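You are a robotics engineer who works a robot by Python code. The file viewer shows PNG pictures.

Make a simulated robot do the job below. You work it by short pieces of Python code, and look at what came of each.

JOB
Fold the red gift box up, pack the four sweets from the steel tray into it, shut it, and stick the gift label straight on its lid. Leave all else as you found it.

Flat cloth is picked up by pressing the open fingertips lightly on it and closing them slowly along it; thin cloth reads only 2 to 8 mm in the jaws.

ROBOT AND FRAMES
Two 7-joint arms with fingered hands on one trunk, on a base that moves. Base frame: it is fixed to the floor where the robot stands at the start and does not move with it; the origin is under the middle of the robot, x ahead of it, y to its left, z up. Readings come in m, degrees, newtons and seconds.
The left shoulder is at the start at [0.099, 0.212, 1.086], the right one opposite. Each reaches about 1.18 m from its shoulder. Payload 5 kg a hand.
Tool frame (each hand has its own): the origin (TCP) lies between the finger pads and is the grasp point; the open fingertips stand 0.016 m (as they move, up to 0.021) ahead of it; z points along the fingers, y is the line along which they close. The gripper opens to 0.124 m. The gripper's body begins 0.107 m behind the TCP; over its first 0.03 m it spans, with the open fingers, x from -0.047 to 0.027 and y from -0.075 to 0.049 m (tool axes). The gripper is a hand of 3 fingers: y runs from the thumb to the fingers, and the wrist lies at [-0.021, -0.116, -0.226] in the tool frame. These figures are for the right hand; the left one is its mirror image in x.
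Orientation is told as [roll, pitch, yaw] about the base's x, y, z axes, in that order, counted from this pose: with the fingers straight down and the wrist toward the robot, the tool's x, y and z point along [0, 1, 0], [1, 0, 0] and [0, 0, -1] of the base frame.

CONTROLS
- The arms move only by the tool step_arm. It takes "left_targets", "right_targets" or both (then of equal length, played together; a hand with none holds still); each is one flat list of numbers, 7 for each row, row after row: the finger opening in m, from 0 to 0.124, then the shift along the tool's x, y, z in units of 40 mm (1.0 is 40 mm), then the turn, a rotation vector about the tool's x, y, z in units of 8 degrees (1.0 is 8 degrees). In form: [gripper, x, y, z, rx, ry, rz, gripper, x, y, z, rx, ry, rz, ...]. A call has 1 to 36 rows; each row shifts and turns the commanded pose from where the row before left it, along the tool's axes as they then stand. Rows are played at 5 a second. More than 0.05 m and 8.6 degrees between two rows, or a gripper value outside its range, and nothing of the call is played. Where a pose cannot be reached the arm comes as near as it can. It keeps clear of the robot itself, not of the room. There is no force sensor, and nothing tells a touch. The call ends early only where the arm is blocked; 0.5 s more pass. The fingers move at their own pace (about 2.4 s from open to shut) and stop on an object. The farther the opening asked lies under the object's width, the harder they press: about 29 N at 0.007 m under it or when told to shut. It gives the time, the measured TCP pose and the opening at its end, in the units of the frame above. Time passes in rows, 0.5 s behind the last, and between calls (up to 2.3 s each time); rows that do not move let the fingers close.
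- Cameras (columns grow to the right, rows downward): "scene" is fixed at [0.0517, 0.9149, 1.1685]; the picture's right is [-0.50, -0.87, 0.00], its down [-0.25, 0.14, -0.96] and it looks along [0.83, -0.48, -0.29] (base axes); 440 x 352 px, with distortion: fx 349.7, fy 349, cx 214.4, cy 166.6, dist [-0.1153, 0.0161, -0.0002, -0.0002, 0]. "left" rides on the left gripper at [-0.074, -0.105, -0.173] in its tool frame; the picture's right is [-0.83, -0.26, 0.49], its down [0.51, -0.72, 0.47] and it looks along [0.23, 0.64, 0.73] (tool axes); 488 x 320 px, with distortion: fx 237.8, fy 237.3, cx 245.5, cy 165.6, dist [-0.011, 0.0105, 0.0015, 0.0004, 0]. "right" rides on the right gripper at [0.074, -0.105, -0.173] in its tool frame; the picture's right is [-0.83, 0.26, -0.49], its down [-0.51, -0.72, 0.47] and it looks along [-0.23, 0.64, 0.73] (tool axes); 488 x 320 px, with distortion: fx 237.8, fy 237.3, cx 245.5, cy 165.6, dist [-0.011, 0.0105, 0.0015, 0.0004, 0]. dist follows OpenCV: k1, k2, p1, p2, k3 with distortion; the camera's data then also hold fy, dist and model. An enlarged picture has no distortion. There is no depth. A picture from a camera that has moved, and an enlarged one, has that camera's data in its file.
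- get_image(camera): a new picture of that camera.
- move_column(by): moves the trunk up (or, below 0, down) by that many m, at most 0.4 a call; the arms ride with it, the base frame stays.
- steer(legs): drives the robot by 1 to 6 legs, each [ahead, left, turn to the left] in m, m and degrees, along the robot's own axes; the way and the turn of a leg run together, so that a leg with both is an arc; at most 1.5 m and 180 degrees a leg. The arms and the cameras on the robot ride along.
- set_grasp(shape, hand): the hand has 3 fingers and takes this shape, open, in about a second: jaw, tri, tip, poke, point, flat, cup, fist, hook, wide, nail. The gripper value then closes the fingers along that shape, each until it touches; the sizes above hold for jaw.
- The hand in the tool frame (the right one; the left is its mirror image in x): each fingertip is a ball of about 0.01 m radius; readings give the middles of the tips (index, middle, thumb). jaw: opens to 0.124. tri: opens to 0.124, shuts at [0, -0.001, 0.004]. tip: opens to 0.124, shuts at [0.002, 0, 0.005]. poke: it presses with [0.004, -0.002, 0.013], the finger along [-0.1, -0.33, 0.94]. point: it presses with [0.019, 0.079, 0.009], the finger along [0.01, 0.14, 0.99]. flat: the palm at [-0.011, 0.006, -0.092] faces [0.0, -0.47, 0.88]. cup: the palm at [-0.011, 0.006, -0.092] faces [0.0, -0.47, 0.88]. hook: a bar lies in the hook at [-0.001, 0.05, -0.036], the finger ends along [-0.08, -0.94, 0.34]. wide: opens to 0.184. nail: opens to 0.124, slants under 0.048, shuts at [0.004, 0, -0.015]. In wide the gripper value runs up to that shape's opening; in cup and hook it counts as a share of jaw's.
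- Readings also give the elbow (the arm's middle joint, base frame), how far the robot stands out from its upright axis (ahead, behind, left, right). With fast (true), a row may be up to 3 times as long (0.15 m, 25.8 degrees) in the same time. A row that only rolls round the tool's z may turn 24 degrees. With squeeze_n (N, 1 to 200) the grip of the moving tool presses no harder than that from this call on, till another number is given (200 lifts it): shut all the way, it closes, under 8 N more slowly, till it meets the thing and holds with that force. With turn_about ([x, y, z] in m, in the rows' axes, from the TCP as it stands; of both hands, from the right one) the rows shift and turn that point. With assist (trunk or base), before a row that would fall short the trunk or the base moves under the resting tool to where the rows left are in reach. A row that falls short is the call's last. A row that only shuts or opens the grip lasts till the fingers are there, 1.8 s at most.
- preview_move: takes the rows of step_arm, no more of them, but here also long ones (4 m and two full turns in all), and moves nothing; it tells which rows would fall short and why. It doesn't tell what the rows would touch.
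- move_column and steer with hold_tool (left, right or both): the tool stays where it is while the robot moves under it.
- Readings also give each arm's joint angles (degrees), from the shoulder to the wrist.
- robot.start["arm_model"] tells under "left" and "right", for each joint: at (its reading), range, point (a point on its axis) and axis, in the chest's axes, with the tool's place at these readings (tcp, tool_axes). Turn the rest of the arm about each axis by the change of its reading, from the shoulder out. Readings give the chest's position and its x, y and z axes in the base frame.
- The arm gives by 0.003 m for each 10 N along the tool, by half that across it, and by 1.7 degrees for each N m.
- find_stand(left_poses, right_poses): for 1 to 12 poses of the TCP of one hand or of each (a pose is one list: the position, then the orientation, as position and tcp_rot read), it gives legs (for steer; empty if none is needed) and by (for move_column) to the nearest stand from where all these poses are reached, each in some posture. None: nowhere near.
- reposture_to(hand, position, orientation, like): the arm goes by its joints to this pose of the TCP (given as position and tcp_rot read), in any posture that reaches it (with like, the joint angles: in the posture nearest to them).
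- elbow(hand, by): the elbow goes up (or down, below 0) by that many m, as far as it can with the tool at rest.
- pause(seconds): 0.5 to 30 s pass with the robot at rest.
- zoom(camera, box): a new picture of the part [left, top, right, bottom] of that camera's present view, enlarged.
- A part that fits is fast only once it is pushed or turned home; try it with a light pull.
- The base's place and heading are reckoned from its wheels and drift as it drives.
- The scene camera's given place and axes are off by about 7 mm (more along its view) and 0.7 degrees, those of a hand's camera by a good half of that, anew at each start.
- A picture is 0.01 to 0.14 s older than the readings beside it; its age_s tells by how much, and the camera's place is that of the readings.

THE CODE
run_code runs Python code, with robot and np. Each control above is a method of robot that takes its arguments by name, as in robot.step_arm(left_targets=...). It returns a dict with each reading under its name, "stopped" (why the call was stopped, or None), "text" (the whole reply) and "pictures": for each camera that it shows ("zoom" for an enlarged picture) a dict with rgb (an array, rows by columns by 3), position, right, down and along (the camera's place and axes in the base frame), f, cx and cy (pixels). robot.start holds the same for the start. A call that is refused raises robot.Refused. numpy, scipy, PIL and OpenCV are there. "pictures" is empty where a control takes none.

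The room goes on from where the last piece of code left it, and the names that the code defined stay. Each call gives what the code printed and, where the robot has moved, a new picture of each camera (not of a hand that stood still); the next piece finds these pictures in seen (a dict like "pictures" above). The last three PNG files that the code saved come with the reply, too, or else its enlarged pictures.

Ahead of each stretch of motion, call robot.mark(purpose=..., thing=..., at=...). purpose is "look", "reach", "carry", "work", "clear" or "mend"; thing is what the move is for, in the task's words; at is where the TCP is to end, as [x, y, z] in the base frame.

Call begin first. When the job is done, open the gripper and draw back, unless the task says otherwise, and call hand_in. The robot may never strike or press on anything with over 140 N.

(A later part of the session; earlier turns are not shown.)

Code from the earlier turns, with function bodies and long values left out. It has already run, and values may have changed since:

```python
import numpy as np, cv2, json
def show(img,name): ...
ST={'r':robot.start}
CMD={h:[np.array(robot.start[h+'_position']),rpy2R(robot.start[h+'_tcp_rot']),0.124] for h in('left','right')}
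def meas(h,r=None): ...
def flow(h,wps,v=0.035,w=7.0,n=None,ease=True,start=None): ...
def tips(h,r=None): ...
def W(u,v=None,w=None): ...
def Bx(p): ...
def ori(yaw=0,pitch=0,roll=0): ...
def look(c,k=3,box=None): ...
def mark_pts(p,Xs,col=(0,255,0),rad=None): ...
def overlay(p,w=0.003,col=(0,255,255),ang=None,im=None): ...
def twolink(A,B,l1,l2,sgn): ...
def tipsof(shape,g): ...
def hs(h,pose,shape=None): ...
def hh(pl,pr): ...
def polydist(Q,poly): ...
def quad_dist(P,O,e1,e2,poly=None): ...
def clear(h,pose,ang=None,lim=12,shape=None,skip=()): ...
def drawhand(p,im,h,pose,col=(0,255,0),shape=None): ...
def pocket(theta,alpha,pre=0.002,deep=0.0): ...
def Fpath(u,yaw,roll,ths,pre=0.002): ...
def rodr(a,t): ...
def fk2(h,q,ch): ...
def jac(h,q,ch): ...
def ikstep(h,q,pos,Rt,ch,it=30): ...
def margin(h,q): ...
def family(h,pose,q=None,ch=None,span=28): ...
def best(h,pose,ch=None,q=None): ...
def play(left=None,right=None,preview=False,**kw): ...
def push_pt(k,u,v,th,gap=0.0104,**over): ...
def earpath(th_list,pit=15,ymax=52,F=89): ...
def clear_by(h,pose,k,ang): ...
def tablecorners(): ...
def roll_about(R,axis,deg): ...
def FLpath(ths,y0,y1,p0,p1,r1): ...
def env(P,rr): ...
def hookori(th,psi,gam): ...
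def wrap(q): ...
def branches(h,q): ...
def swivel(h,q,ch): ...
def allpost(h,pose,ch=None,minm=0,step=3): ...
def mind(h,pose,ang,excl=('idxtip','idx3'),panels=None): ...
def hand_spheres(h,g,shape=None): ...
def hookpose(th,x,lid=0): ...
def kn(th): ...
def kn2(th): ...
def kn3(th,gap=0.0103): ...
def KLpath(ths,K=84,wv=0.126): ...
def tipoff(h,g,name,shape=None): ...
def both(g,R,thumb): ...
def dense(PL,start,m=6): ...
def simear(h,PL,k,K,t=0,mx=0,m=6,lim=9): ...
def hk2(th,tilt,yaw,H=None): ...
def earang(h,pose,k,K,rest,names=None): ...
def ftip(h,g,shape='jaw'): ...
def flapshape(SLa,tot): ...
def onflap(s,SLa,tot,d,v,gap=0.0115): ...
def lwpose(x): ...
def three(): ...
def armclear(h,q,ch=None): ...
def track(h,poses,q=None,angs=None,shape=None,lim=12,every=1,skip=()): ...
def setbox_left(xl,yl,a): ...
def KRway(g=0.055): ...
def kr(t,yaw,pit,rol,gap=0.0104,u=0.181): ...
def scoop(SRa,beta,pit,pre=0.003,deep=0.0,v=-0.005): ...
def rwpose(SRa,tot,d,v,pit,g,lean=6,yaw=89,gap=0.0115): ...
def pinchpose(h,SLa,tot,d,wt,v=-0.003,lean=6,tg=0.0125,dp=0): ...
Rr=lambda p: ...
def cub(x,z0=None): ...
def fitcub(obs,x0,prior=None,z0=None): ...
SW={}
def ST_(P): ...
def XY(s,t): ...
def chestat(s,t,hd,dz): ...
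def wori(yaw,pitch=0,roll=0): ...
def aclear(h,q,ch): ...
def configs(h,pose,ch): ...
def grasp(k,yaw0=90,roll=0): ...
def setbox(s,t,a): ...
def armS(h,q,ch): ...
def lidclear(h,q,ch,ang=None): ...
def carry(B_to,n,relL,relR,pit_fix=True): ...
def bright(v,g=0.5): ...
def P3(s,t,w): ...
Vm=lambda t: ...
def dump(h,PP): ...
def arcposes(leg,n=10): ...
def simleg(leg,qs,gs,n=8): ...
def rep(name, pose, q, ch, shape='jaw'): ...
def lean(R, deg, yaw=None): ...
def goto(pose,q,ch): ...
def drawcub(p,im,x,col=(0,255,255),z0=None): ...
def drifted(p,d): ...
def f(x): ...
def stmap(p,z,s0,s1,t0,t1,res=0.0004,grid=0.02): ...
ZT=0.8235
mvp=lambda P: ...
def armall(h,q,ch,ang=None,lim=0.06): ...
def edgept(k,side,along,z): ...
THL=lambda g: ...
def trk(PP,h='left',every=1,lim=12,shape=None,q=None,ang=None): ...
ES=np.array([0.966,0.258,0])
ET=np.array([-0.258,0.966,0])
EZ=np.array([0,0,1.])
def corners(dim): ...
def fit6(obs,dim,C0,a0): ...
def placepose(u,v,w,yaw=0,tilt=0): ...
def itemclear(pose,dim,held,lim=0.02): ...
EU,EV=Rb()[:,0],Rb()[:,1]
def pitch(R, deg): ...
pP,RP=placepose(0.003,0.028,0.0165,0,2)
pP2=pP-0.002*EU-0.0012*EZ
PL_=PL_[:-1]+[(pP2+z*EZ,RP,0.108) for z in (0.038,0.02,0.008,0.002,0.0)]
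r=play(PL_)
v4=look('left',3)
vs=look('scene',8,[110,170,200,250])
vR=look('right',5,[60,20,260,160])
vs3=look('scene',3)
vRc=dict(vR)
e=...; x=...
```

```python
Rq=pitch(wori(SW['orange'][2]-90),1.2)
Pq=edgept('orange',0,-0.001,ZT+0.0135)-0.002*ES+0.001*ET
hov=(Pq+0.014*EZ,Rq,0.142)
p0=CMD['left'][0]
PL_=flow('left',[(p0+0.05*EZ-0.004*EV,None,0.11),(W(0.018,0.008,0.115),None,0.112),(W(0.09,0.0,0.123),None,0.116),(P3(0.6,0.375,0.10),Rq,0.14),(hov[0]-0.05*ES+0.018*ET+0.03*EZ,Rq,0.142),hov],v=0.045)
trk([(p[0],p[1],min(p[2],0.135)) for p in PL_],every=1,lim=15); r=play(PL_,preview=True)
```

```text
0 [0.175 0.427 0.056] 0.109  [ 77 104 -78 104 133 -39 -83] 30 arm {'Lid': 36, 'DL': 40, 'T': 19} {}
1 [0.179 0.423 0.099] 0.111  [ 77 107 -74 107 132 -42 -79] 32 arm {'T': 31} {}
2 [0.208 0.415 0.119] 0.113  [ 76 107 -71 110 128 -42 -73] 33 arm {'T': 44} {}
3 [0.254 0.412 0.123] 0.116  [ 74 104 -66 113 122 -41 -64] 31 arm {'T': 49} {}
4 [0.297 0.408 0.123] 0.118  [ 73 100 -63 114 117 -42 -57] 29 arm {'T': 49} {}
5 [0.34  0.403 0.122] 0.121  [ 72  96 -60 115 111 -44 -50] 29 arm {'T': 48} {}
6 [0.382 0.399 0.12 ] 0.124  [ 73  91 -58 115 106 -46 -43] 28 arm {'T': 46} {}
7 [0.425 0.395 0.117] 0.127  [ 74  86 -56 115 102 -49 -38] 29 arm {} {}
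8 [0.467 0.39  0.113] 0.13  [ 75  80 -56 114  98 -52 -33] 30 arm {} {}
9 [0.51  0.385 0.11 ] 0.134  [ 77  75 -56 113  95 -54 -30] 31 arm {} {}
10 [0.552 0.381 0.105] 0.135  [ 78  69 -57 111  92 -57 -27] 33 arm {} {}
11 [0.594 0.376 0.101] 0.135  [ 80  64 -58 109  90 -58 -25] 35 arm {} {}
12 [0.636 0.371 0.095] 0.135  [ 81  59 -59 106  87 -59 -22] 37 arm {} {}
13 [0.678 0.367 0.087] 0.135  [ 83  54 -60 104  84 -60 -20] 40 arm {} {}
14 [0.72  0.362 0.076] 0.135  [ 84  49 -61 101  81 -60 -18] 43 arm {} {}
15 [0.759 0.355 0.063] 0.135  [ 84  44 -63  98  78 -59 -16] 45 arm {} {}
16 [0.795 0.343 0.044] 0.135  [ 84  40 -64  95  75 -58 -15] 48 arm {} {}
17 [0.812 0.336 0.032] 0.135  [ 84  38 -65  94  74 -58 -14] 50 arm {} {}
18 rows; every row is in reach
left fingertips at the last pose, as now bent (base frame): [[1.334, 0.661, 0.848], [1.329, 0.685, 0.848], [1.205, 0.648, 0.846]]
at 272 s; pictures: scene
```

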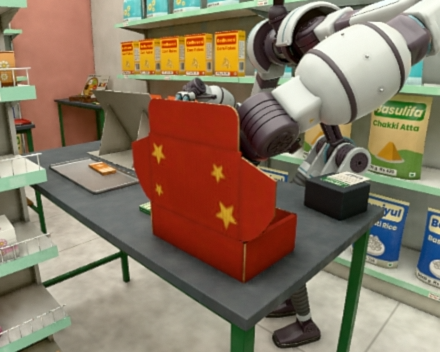

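```python
robot.mark(purpose='reach',thing='orange sweet',at=[float(x) for x in Pq])
r=play(PL_); print(r['left_fingertips'],ST_(tips('left')),tips('left')[:,2])
v5=look('left',3); im=mark_pts(v5,tips('left'),rad=0.01); drawcub(v5,im,SW['orange']); show(im,'a.png')
show(stmap(v5,0.8335,0.70,0.93,0.28,0.40,res=0.0002,grid=0.01),'b.png')
vT5=look('scene',12,[60,135,145,195]); im=mark_pts(vT5,tips('left'),rad=0.01); show(im,'c.png')
```

```text
t=276.3 stopped: None
  left [1.2687 0.6598 0.8529] rot [-0.3, -1.3, 9.5] w 0.1414 err mm [1.2 0.7 1.9] deg 0.3 elbow [0.7455, 0.4723, 1.0557] q [85.3, 38.5, -66.4, 93.9, 74.8, -56.9, -13.5]
  right [1.3312 0.3265 0.9523] rot [-0.4, -35.6, 134.1] w 0.058 err mm [ 1.   1.5 -1.1] deg 0.0 elbow [1.5868, -0.2238, 0.8997] q [16.0, 43.8, 0.6, 139.5, 84.8, -50.8, -34.0]
[[-0.0086, 0.0796, -0.0013], [0.0162, 0.0805, -0.0001], [-0.0004, -0.0814, -0.0028]] [[0.8913 0.3202]
 [0.8946 0.3448]
 [0.7318 0.3437]] [0.8561 0.8547 0.8539]
at 276 s; pictures: scene, left, a.png, b.png, c.png
```

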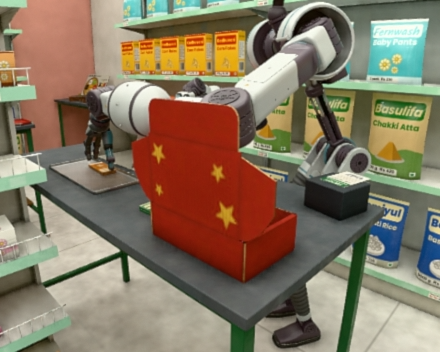

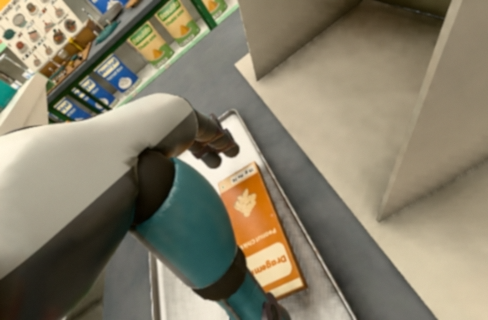

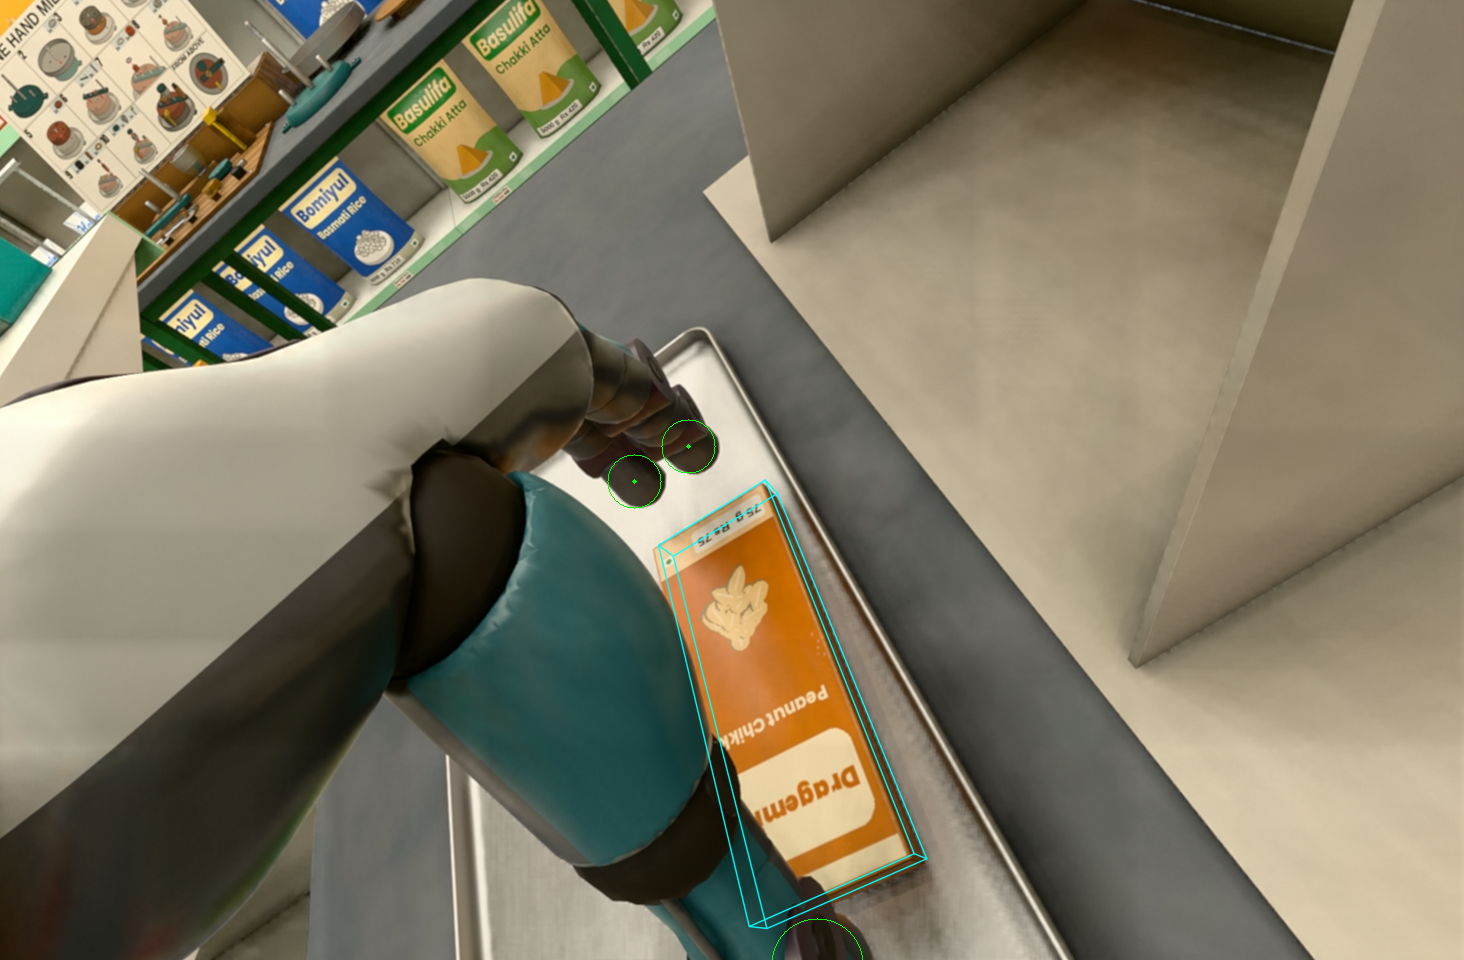

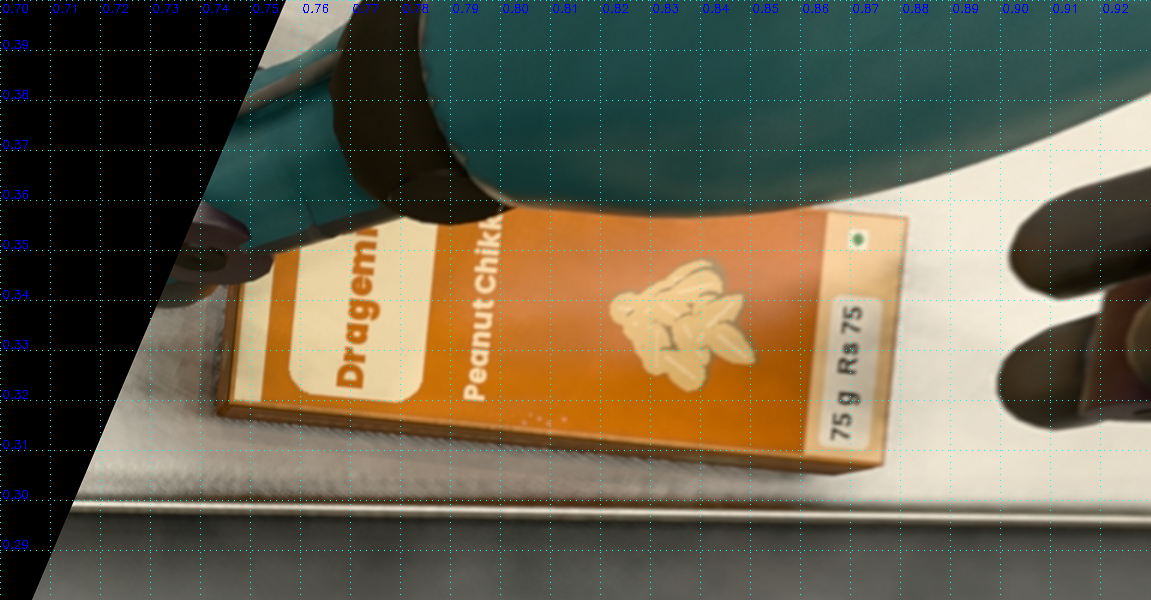

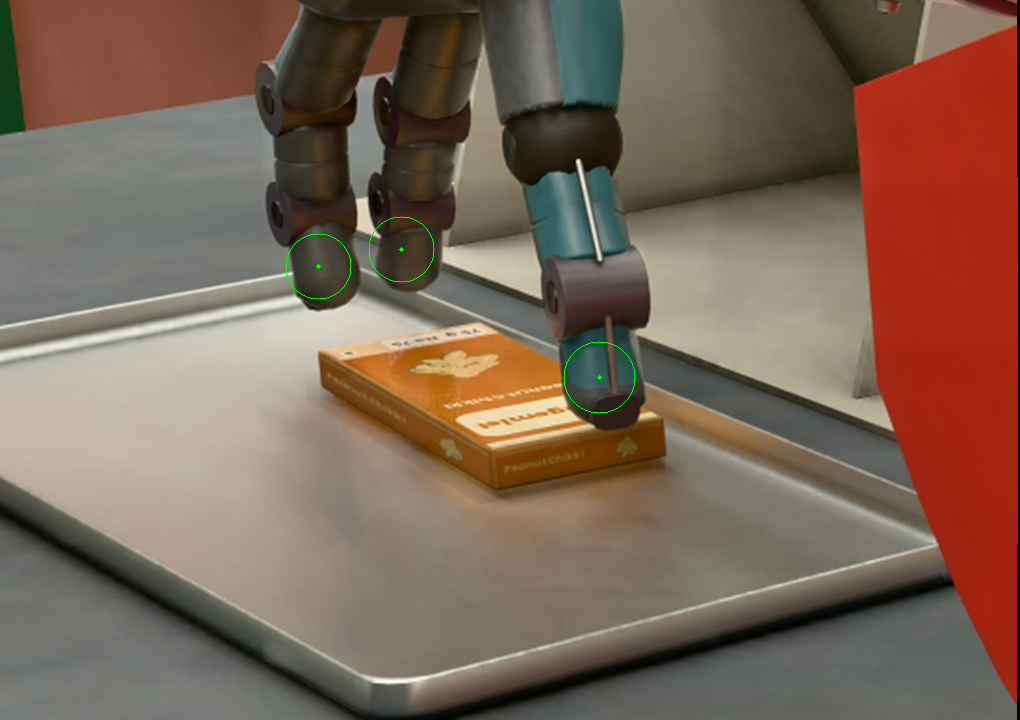

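```python
Rq2=pitch(Rq,-0.5); pq=CMD['left'][0]-0.0205*EZ+0.001*ES+0.001*ET
PL_=[(pq+0.013*EZ,Rq2,0.142),(pq+0.005*EZ,Rq2,0.142),(pq+0.001*EZ,Rq2,0.142),(pq,Rq2,0.142)]
r=play(PL_); print(r['left_fingertips'],ST_(tips('left')),tips('left')[:,2])
vT5=look('scene',12,[60,135,145,195]); im=mark_pts(vT5,tips('left'),rad=0.01); show(im,'c.png')
```

```text
t=277.3 stopped: None
  left [1.2693 0.6594 0.8328] rot [-0.1, -1.1, 9.5] w 0.1416 err mm [ 1.1 -0.9  2.3] deg 0.4 elbow [0.7487, 0.4736, 1.0487] q [84.5, 38.0, -67.4, 92.6, 74.4, -55.4, -14.3]
  right [1.3311 0.326  0.9524] rot [-0.4, -35.6, 134.1] w 0.058 err mm [ 0.9  1.  -1. ] deg 0.0 elbow [1.5816, -0.2243, 0.8993] q [15.8, 43.8, 0.5, 139.4, 84.8, -50.7, -34.2]
[[-0.0086, 0.0796, -0.0013], [0.0162, 0.0805, -0.0001], [-0.0004, -0.0814, -0.0028]] [[0.8918 0.3197]
 [0.895  0.3443]
 [0.7323 0.3432]] [0.8356 0.8344 0.834 ]
at 277 s; pictures: scene, left, c.png
```

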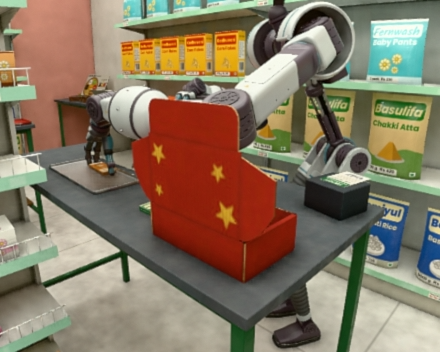

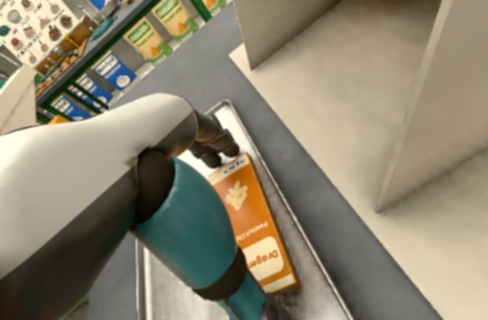

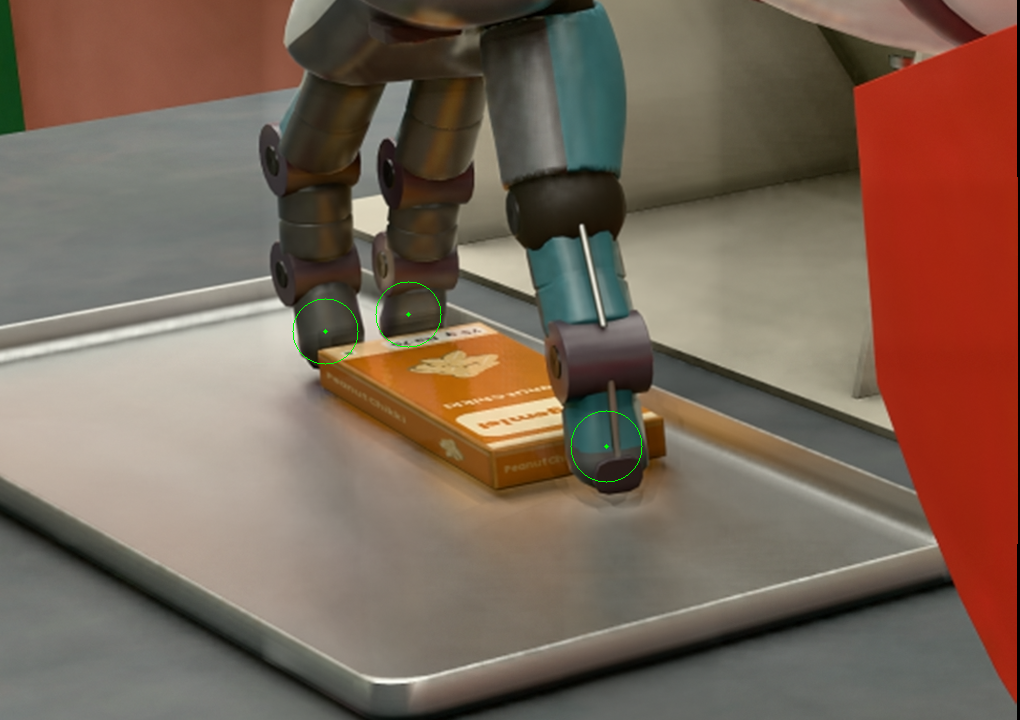

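```python
r=play([(pq,Rq2,0.134),(pq,Rq2,0.11)],squeeze_n=9); print(r['left_fingertips'],tips('left')[:,2])
vT5=look('scene',12,[60,135,145,195]); show(vT5['rgb'],'a.png')
v5=look('left',4,[130,80,390,320]); show(v5['rgb'],'b.png')
```

```text
t=278.4 stopped: None
  left [1.2691 0.6606 0.8356] rot [-0.1, -0.6, 9.5] w 0.1362 err mm [0.9 0.3 5.1] deg 0.2 elbow [0.7499, 0.4733, 1.0537] q [84.9, 37.9, -67.6, 92.5, 74.3, -56.0, -14.1]
  right [1.3304 0.3243 0.953 ] rot [-0.4, -35.6, 134.1] w 0.058 err mm [ 0.2 -0.7 -0.4] deg 0.0 elbow [1.5816, -0.2243, 0.8993] q [15.8, 43.8, 0.5, 139.4, 84.8, -50.7, -34.2]
[[-0.0083, 0.0732, 0.002], [0.0169, 0.0778, 0.0005], [0.0003, -0.074, -0.0001]] [0.8344 0.8359 0.8349]
at 278 s; pictures: scene, left, a.png, b.png
```

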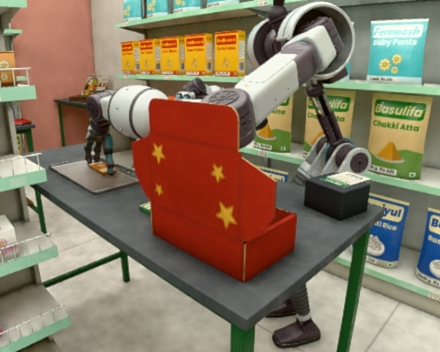

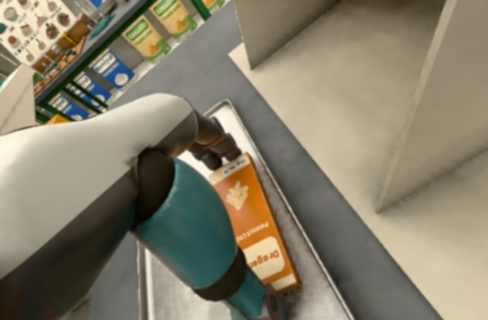

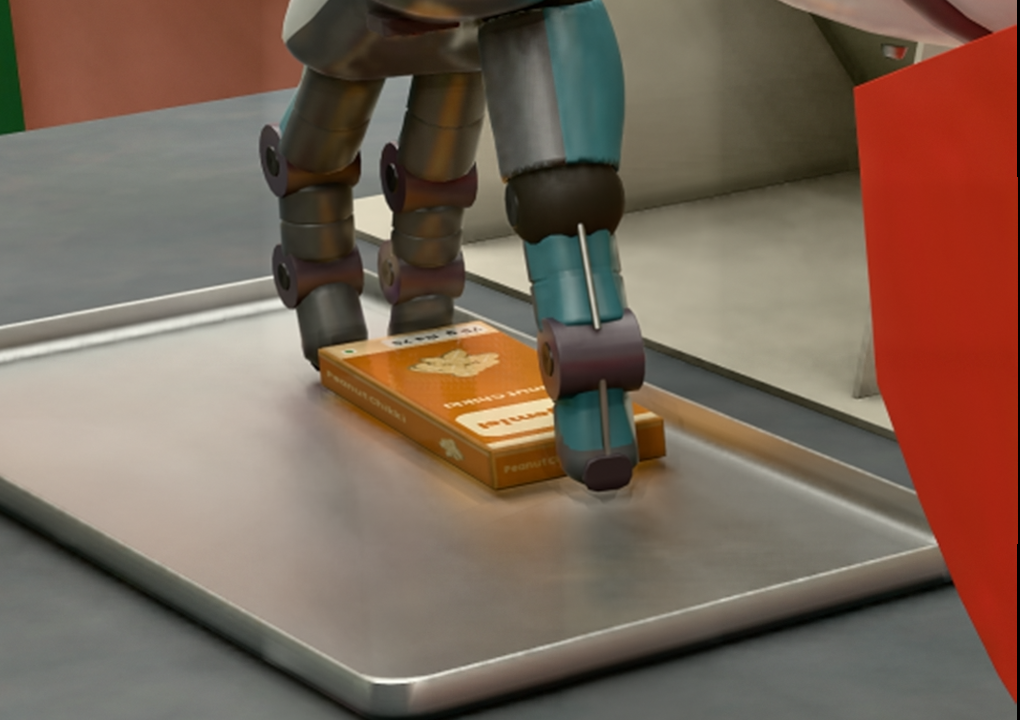

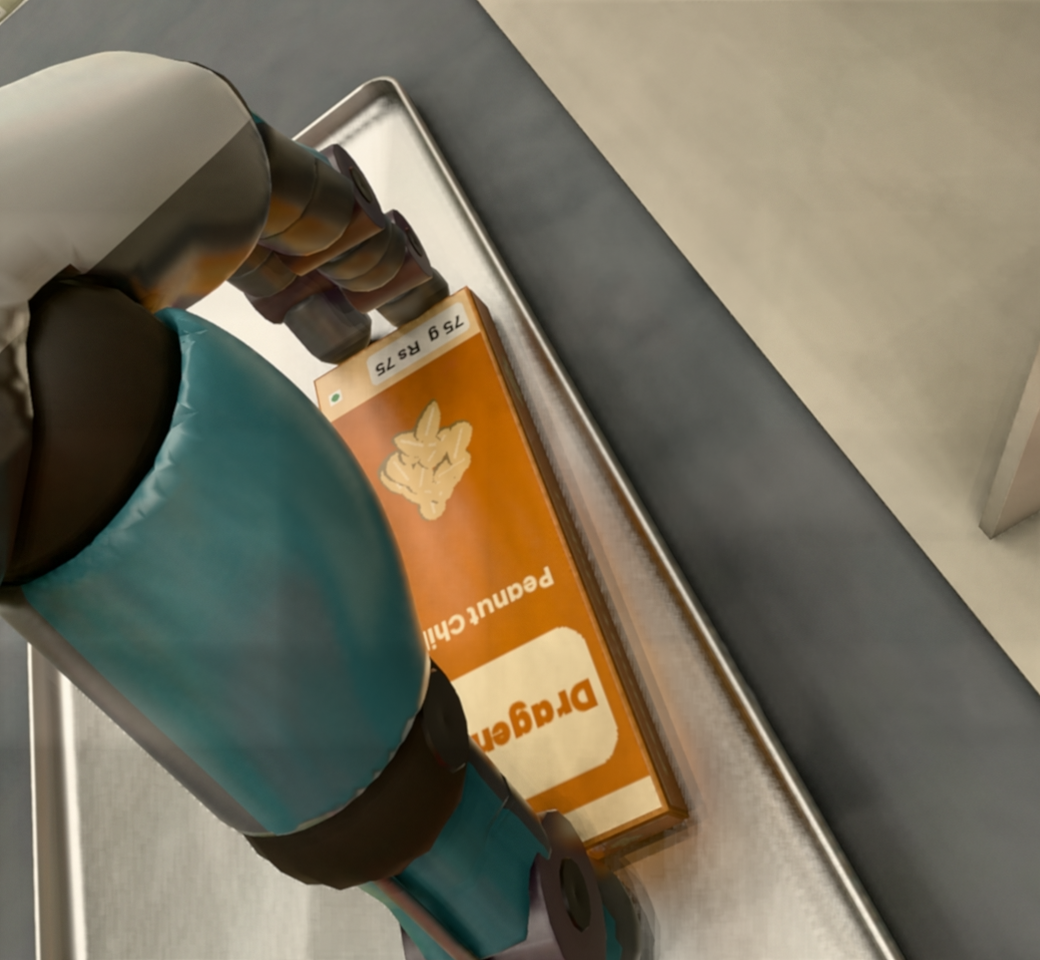

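```python
r=play([(pq+0.002*EZ,Rq2,0.11),(pq+0.004*EZ,Rq2,0.11)]); print(r['left_fingertips'],tips('left')[:,2])
vT5=look('scene',12,[60,135,145,195]); show(vT5['rgb'],'a.png')
v5=look('left',4,[130,80,390,320]); show(v5['rgb'],'b.png')
```

```text
t=279.1 stopped: None
  left [1.2707 0.6605 0.8369] rot [-0.1, -0.7, 9.5] w 0.1321 err mm [2.5 0.2 2.4] deg 0.2 elbow [0.7499, 0.4733, 1.0537] q [84.9, 38.0, -67.4, 92.7, 74.4, -56.0, -14.0]
  right [1.3307 0.3246 0.9529] rot [-0.4, -35.6, 134.1] w 0.058 err mm [ 0.5 -0.4 -0.5] deg 0.0 elbow [1.5816, -0.2243, 0.8993] q [15.9, 43.8, 0.5, 139.4, 84.8, -50.7, -34.2]
[[-0.0095, 0.0725, 0.0022], [0.0161, 0.0758, 0.002], [-0.0007, -0.0728, 0.0013]] [0.8356 0.8358 0.8347]
at 279 s; pictures: scene, left, a.png, b.png
```

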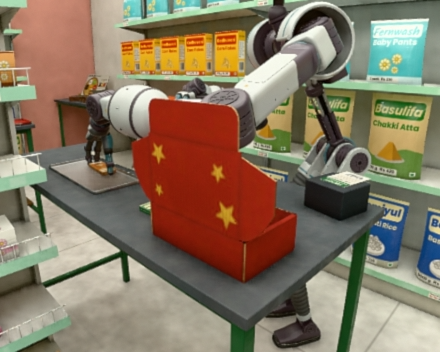

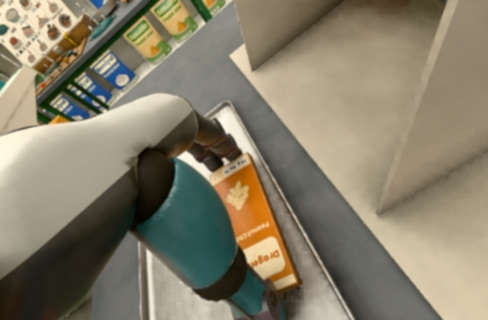

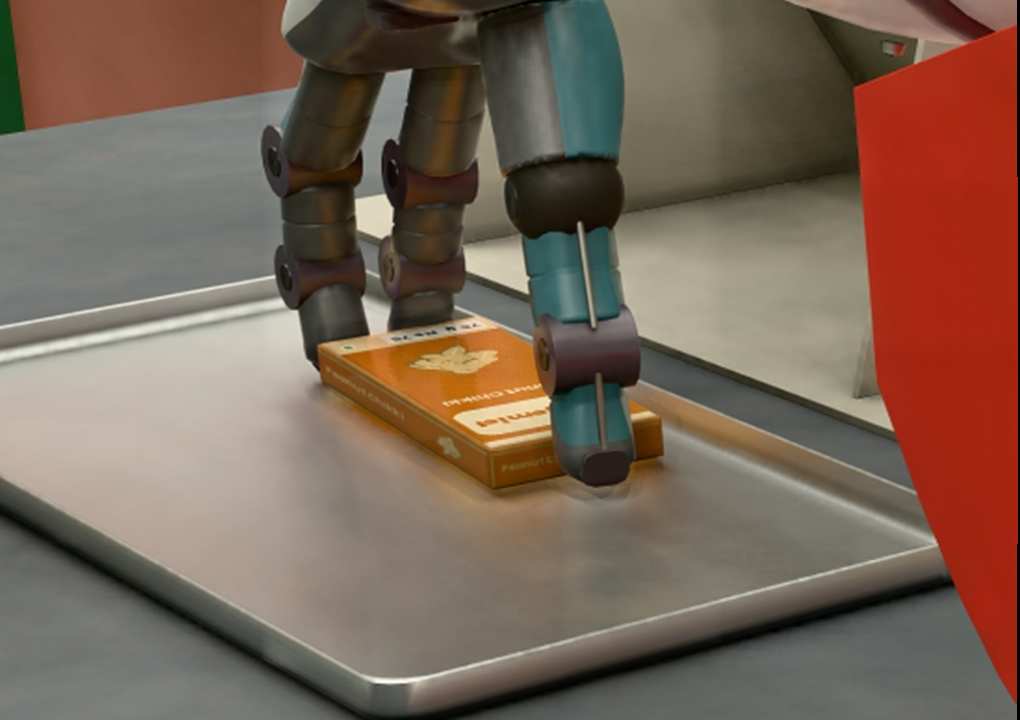

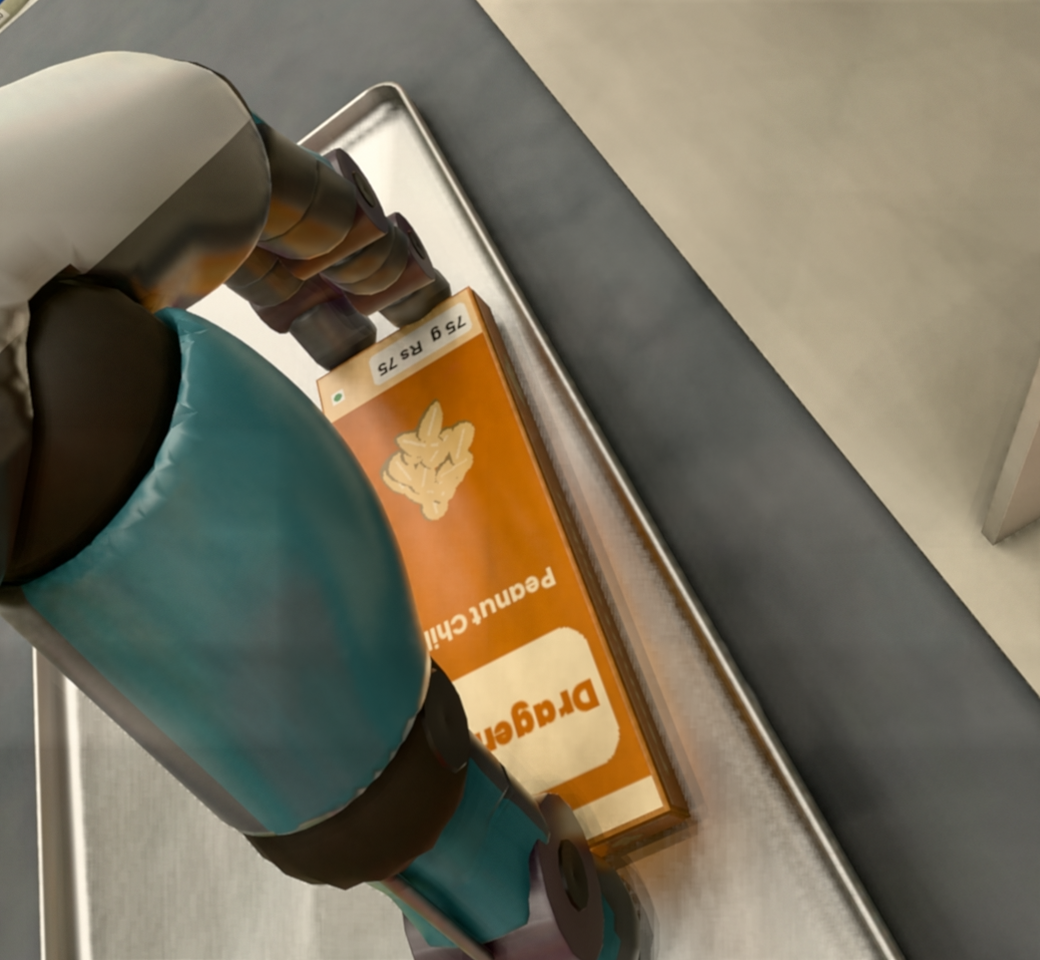

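```python
v5a=v5
robot.mark(purpose='carry',thing='orange sweet',at=[float(x) for x in W(0.0,-0.015,0.033)])
r=play([(pq+z*EZ+t*ET,Rq2,0.11) for z,t in((0.006,0),(0.011,0.001),(0.02,0.003),(0.03,0.005))]); print(r['left_fingertips'],tips('left')[:,2])
vT5=look('scene',12,[60,135,145,195]); show(vT5['rgb'],'a.png')
v5=look('left',4,[130,80,390,320]); show(v5['rgb'],'b.png')
```

```text
t=280.3 stopped: None
  left [1.2682 0.665  0.8613] rot [-0.2, -0.6, 9.5] w 0.1247 err mm [ 1.3 -0.1  0.8] deg 0.3 elbow [0.7473, 0.48, 1.0605] q [86.3, 38.2, -66.4, 93.2, 75.5, -58.0, -13.7]
  right [1.3305 0.3261 0.9518] rot [-0.4, -35.6, 134.1] w 0.058 err mm [ 0.3  1.1 -1.6] deg 0.0 elbow [1.5816, -0.2243, 0.8993] q [15.9, 43.8, 0.5, 139.4, 84.8, -50.7, -34.2]
[[-0.0091, 0.07, 0.0039], [0.0158, 0.0711, 0.0044], [0.0004, -0.0752, 0.0007]] [0.8582 0.8576 0.8598]
at 280 s; pictures: scene, left, a.png, b.png
```

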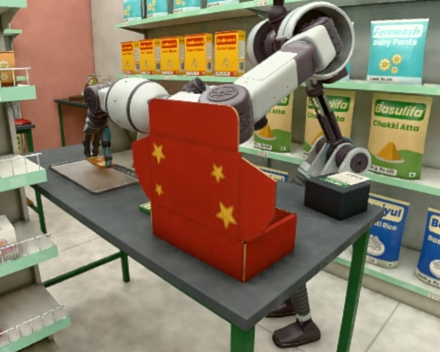

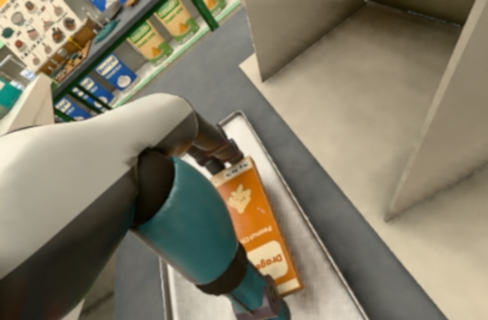

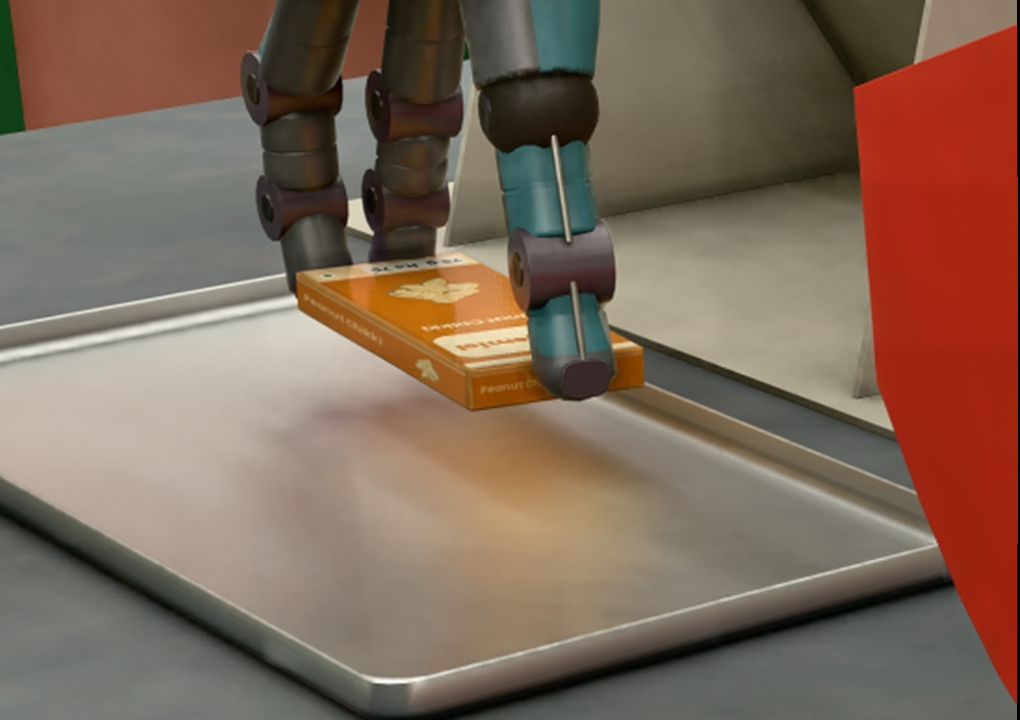

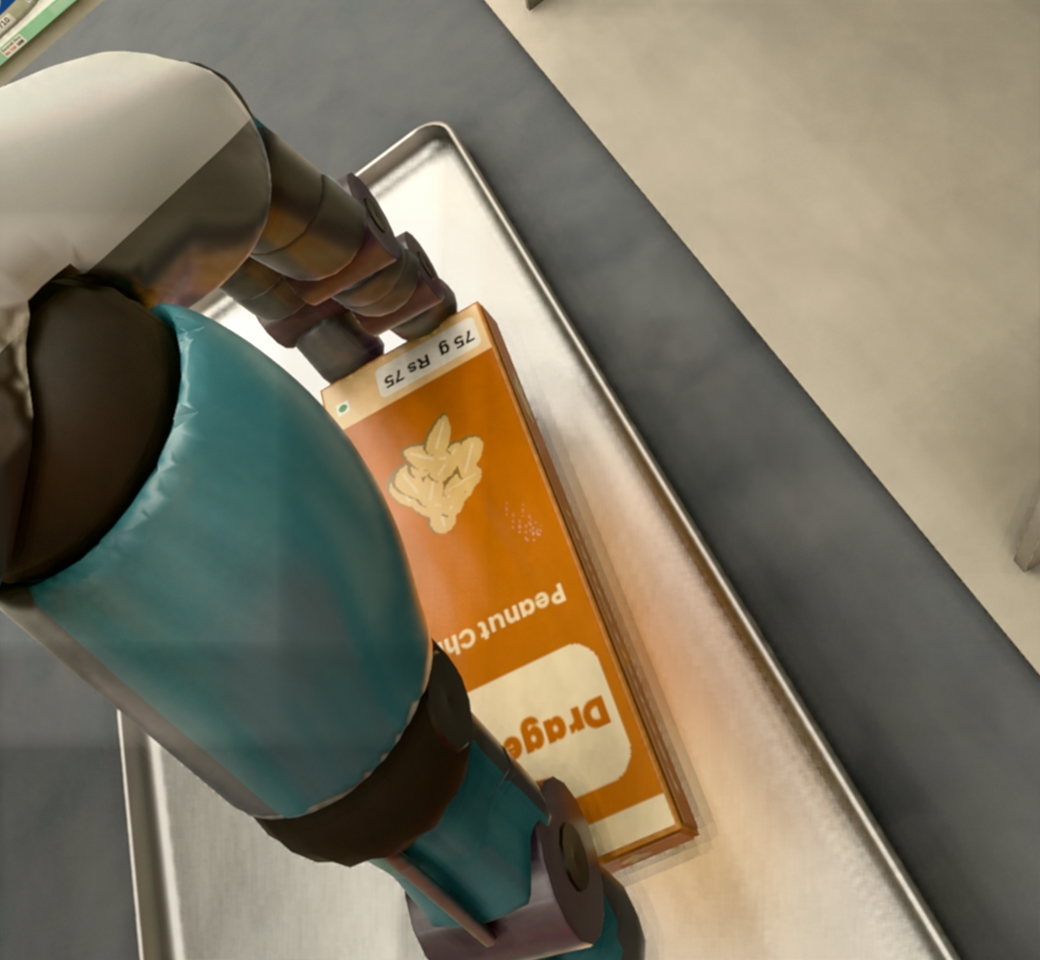

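```python
vT5a=vT5
r=play([tuple(CMD['left'])],squeeze_n=5); print(r['left_fingertips'],r['left_width'])
vT5=look('scene',12,[60,135,145,195])
r=robot.pause(seconds=1.5); ST['r']=r; print(r['left_fingertips'],r['left_width'])
vT5b=look('scene',12,[60,135,145,195])
c=lambda v:cv2.resize(v['rgb'][220:440,260:680],None,fx=2,fy=2,interpolation=cv2.INTER_CUBIC)
show(np.vstack([c(vT5a),c(vT5),c(vT5b)]),'a.png')
```

```text
t=281.0 stopped: None
  left [1.2684 0.6653 0.8609] rot [-0.2, -0.6, 9.5] w 0.1246 err mm [1.5 0.2 0.4] deg 0.3 elbow [0.7476, 0.4762, 1.0654] q [86.3, 38.2, -66.5, 93.1, 75.5, -58.0, -13.7]
  right [1.3306 0.3262 0.9518] rot [-0.4, -35.6, 134.1] w 0.058 err mm [ 0.4  1.2 -1.6] deg 0.0 elbow [1.5816, -0.2243, 0.8993] q [15.9, 43.8, 0.5, 139.4, 84.8, -50.7, -34.2]
[[-0.0088, 0.0707, 0.0038], [0.0158, 0.0711, 0.0044], [0.0004, -0.0752, 0.0007]] 0.1246
[[-0.0088, 0.0707, 0.0038], [0.0158, 0.0711, 0.0044], [0.0004, -0.0752, 0.0007]] 0.1267
at 282 s; pictures: scene, a.png
```

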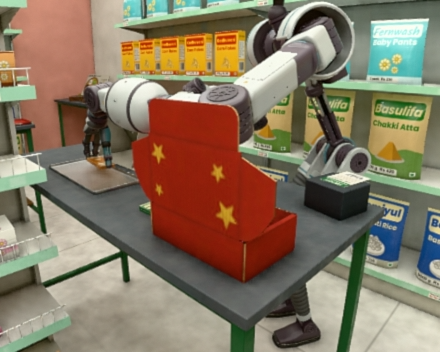

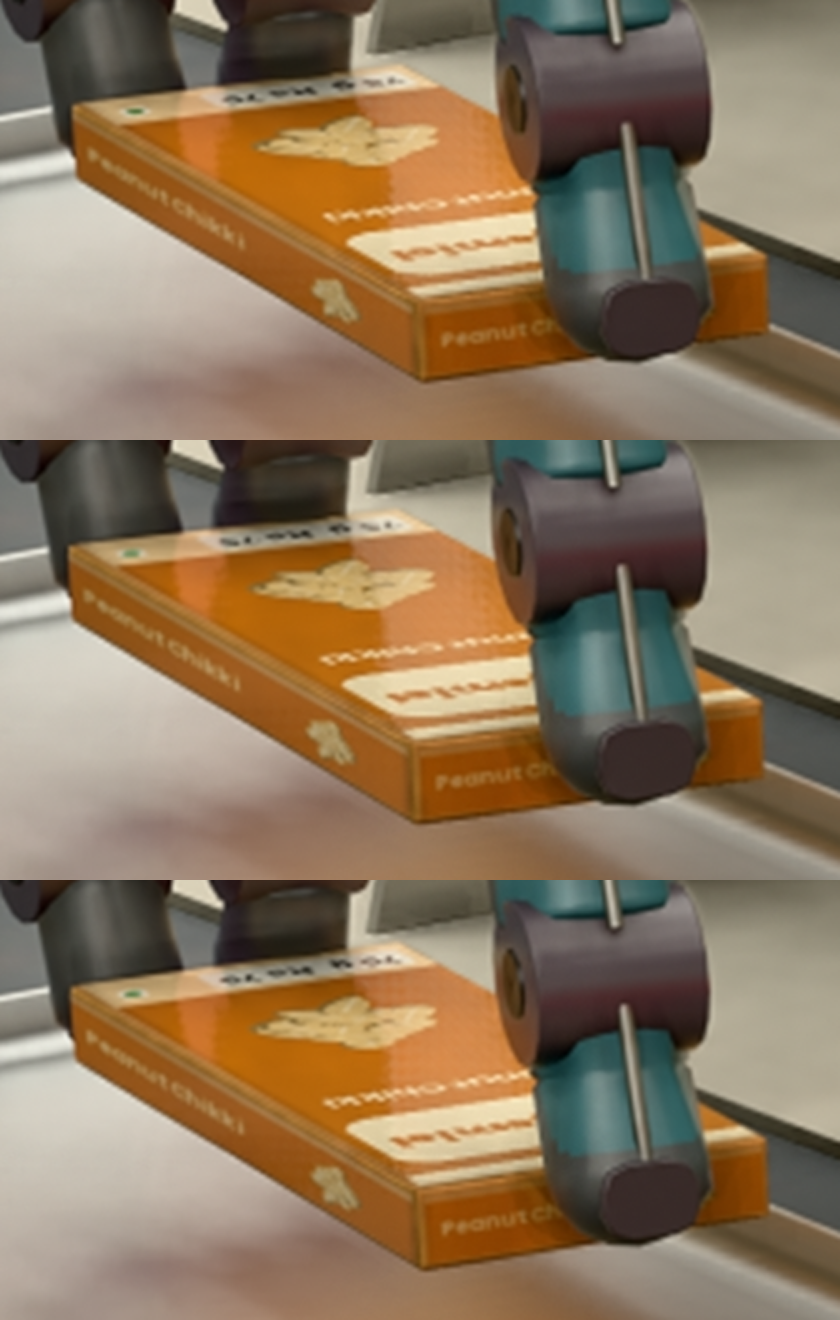

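```python
Rq3=pitch(ori(-90),0.7); p0=CMD['left'][0]
pd=P3(0.50,0.325,0.0175)
PL_=flow('left',[(p0-0.06*ES+0.004*EZ,None,0.11),(P3(0.535,0.328,0.044),Rq3,0.11),(pd+0.003*ES+0.012*EZ,Rq3,0.11,0.02),(pd,Rq3,0.11,0.008)],v=0.04)
trk([(p[0],p[1],0.13) for p in PL_],lim=8)
def trayclear(pose):
    o=[]
    for y in (0.071,-0.074):
        P=pose[0]+pose[1]@[0,y,0.003]; s_=ST_(P)[0]; o.append((round(s_,3),round(P[2]-0.012,4)))
    return o
for p in PL_[-6:]: print(trayclear(p))
r=play(PL_,preview=True)
```

```text
0 [0.794 0.342 0.043] 0.13  [ 86  41 -66  95  76 -58 -14] 48 arm {} {}
1 [0.757 0.342 0.045] 0.13  [ 84  45 -65  99  77 -57 -15] 44 arm {} {}
2 [0.718 0.341 0.045] 0.13  [ 83  50 -65 103  78 -56 -14] 40 arm {} {}
3 [0.676 0.339 0.045] 0.13  [ 81  55 -64 107  78 -55 -14] 36 arm {} {}
4 [0.634 0.336 0.045] 0.13  [ 79  60 -63 111  79 -53 -14] 33 arm {} {}
5 [0.594 0.333 0.045] 0.13  [ 77  65 -63 114  81 -51 -14] 30 arm {} {}
6 [0.56  0.33  0.044] 0.13  [ 75  70 -62 116  82 -49 -15] 27 arm {} {}
7 [0.534 0.328 0.044] 0.13  [ 73  73 -62 118  83 -47 -16] 25 arm {} {}
8 [0.513 0.326 0.037] 0.13  [ 72  76 -62 119  85 -45 -18] 25 arm {} {}
9 [0.502 0.325 0.028] 0.13  [ 71  77 -63 119  85 -43 -19] 25 arm {} {}
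10 [0.5   0.325 0.021] 0.13  [ 70  77 -63 118  85 -43 -20] 25 arm {} {'table': (7, 'thtip')}
11 [0.5   0.325 0.018] 0.13  [ 70  77 -63 118  85 -42 -20] 25 arm {} {'table': (3, 'thtip')}
[(np.float64(0.631), np.float64(0.8495)), (np.float64(0.486), np.float64(0.8477))]
[(np.float64(0.605), np.float64(0.849)), (np.float64(0.46), np.float64(0.8472))]
[(np.float64(0.584), np.float64(0.8424)), (np.float64(0.439), np.float64(0.8406))]
[(np.float64(0.573), np.float64(0.8333)), (np.float64(0.428), np.float64(0.8316))]
[(np.float64(0.571), np.float64(0.826)), (np.float64(0.426), np.float64(0.8243))]
[(np.float64(0.571), np.float64(0.8225)), (np.float64(0.426), np.float64(0.8207))]
12 rows; every row is in reach
left fingertips at the last pose, as now bent (base frame): [[1.042, 0.579, 0.834], [1.035, 0.603, 0.834], [0.899, 0.547, 0.835]]
at 282 s; pictures: scene
```

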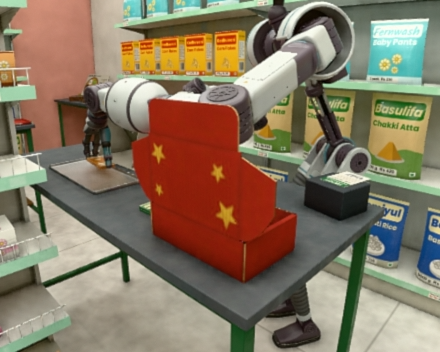

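```python
robot.mark(purpose='carry',thing='orange sweet',at=[float(x) for x in pd])
r=play(PL_); print(r['left_fingertips'])
r=play([(pd,Rq3,0.142)]); print(r['left_fingertips'])
v5=look('left',3); show(v5['rgb'],'a.png')
show(stmap(v5,0.8315,0.40,0.62,0.27,0.40,res=0.0002,grid=0.01),'b.png')
vT5=look('scene',9,[100,150,190,230]); show(vT5['rgb'],'c.png')
```

```text
t=285.2 stopped: None
  left [0.9696 0.5682 0.8365] rot [-0.1, -0.8, 15.7] w 0.1267 err mm [ 0.5  0.3 -0.1] deg 0.2 elbow [0.4909, 0.3133, 1.1545] q [70.4, 76.5, -62.8, 118.2, 85.1, -42.6, -20.0]
  right [1.3305 0.3261 0.9518] rot [-0.4, -35.6, 134.1] w 0.058 err mm [ 0.3  1.1 -1.6] deg 0.0 elbow [1.5865, -0.2214, 0.9015] q [16.1, 43.8, 0.6, 139.6, 84.8, -50.8, -33.9]
[[-0.0086, 0.0712, 0.0046], [0.0158, 0.0711, 0.0044], [0.0004, -0.0752, 0.0007]]
t=286.8 stopped: None
  left [0.9696 0.5681 0.8368] rot [-0.1, -0.8, 15.7] w 0.1418 err mm [0.5 0.2 0.2] deg 0.2 elbow [0.4909, 0.3133, 1.1545] q [70.4, 76.5, -62.8, 118.3, 85.0, -42.7, -20.0]
  right [1.3305 0.3261 0.9518] rot [-0.4, -35.6, 134.1] w 0.058 err mm [ 0.3  1.1 -1.6] deg 0.0 elbow [1.5865, -0.2214, 0.9015] q [16.1, 43.8, 0.6, 139.6, 84.8, -50.8, -33.9]
[[-0.0082, 0.0812, -0.0011], [0.0149, 0.0796, 0.0], [0.0001, -0.0803, -0.0031]]
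at 287 s; pictures: scene, left, a.png, b.png, c.png
```

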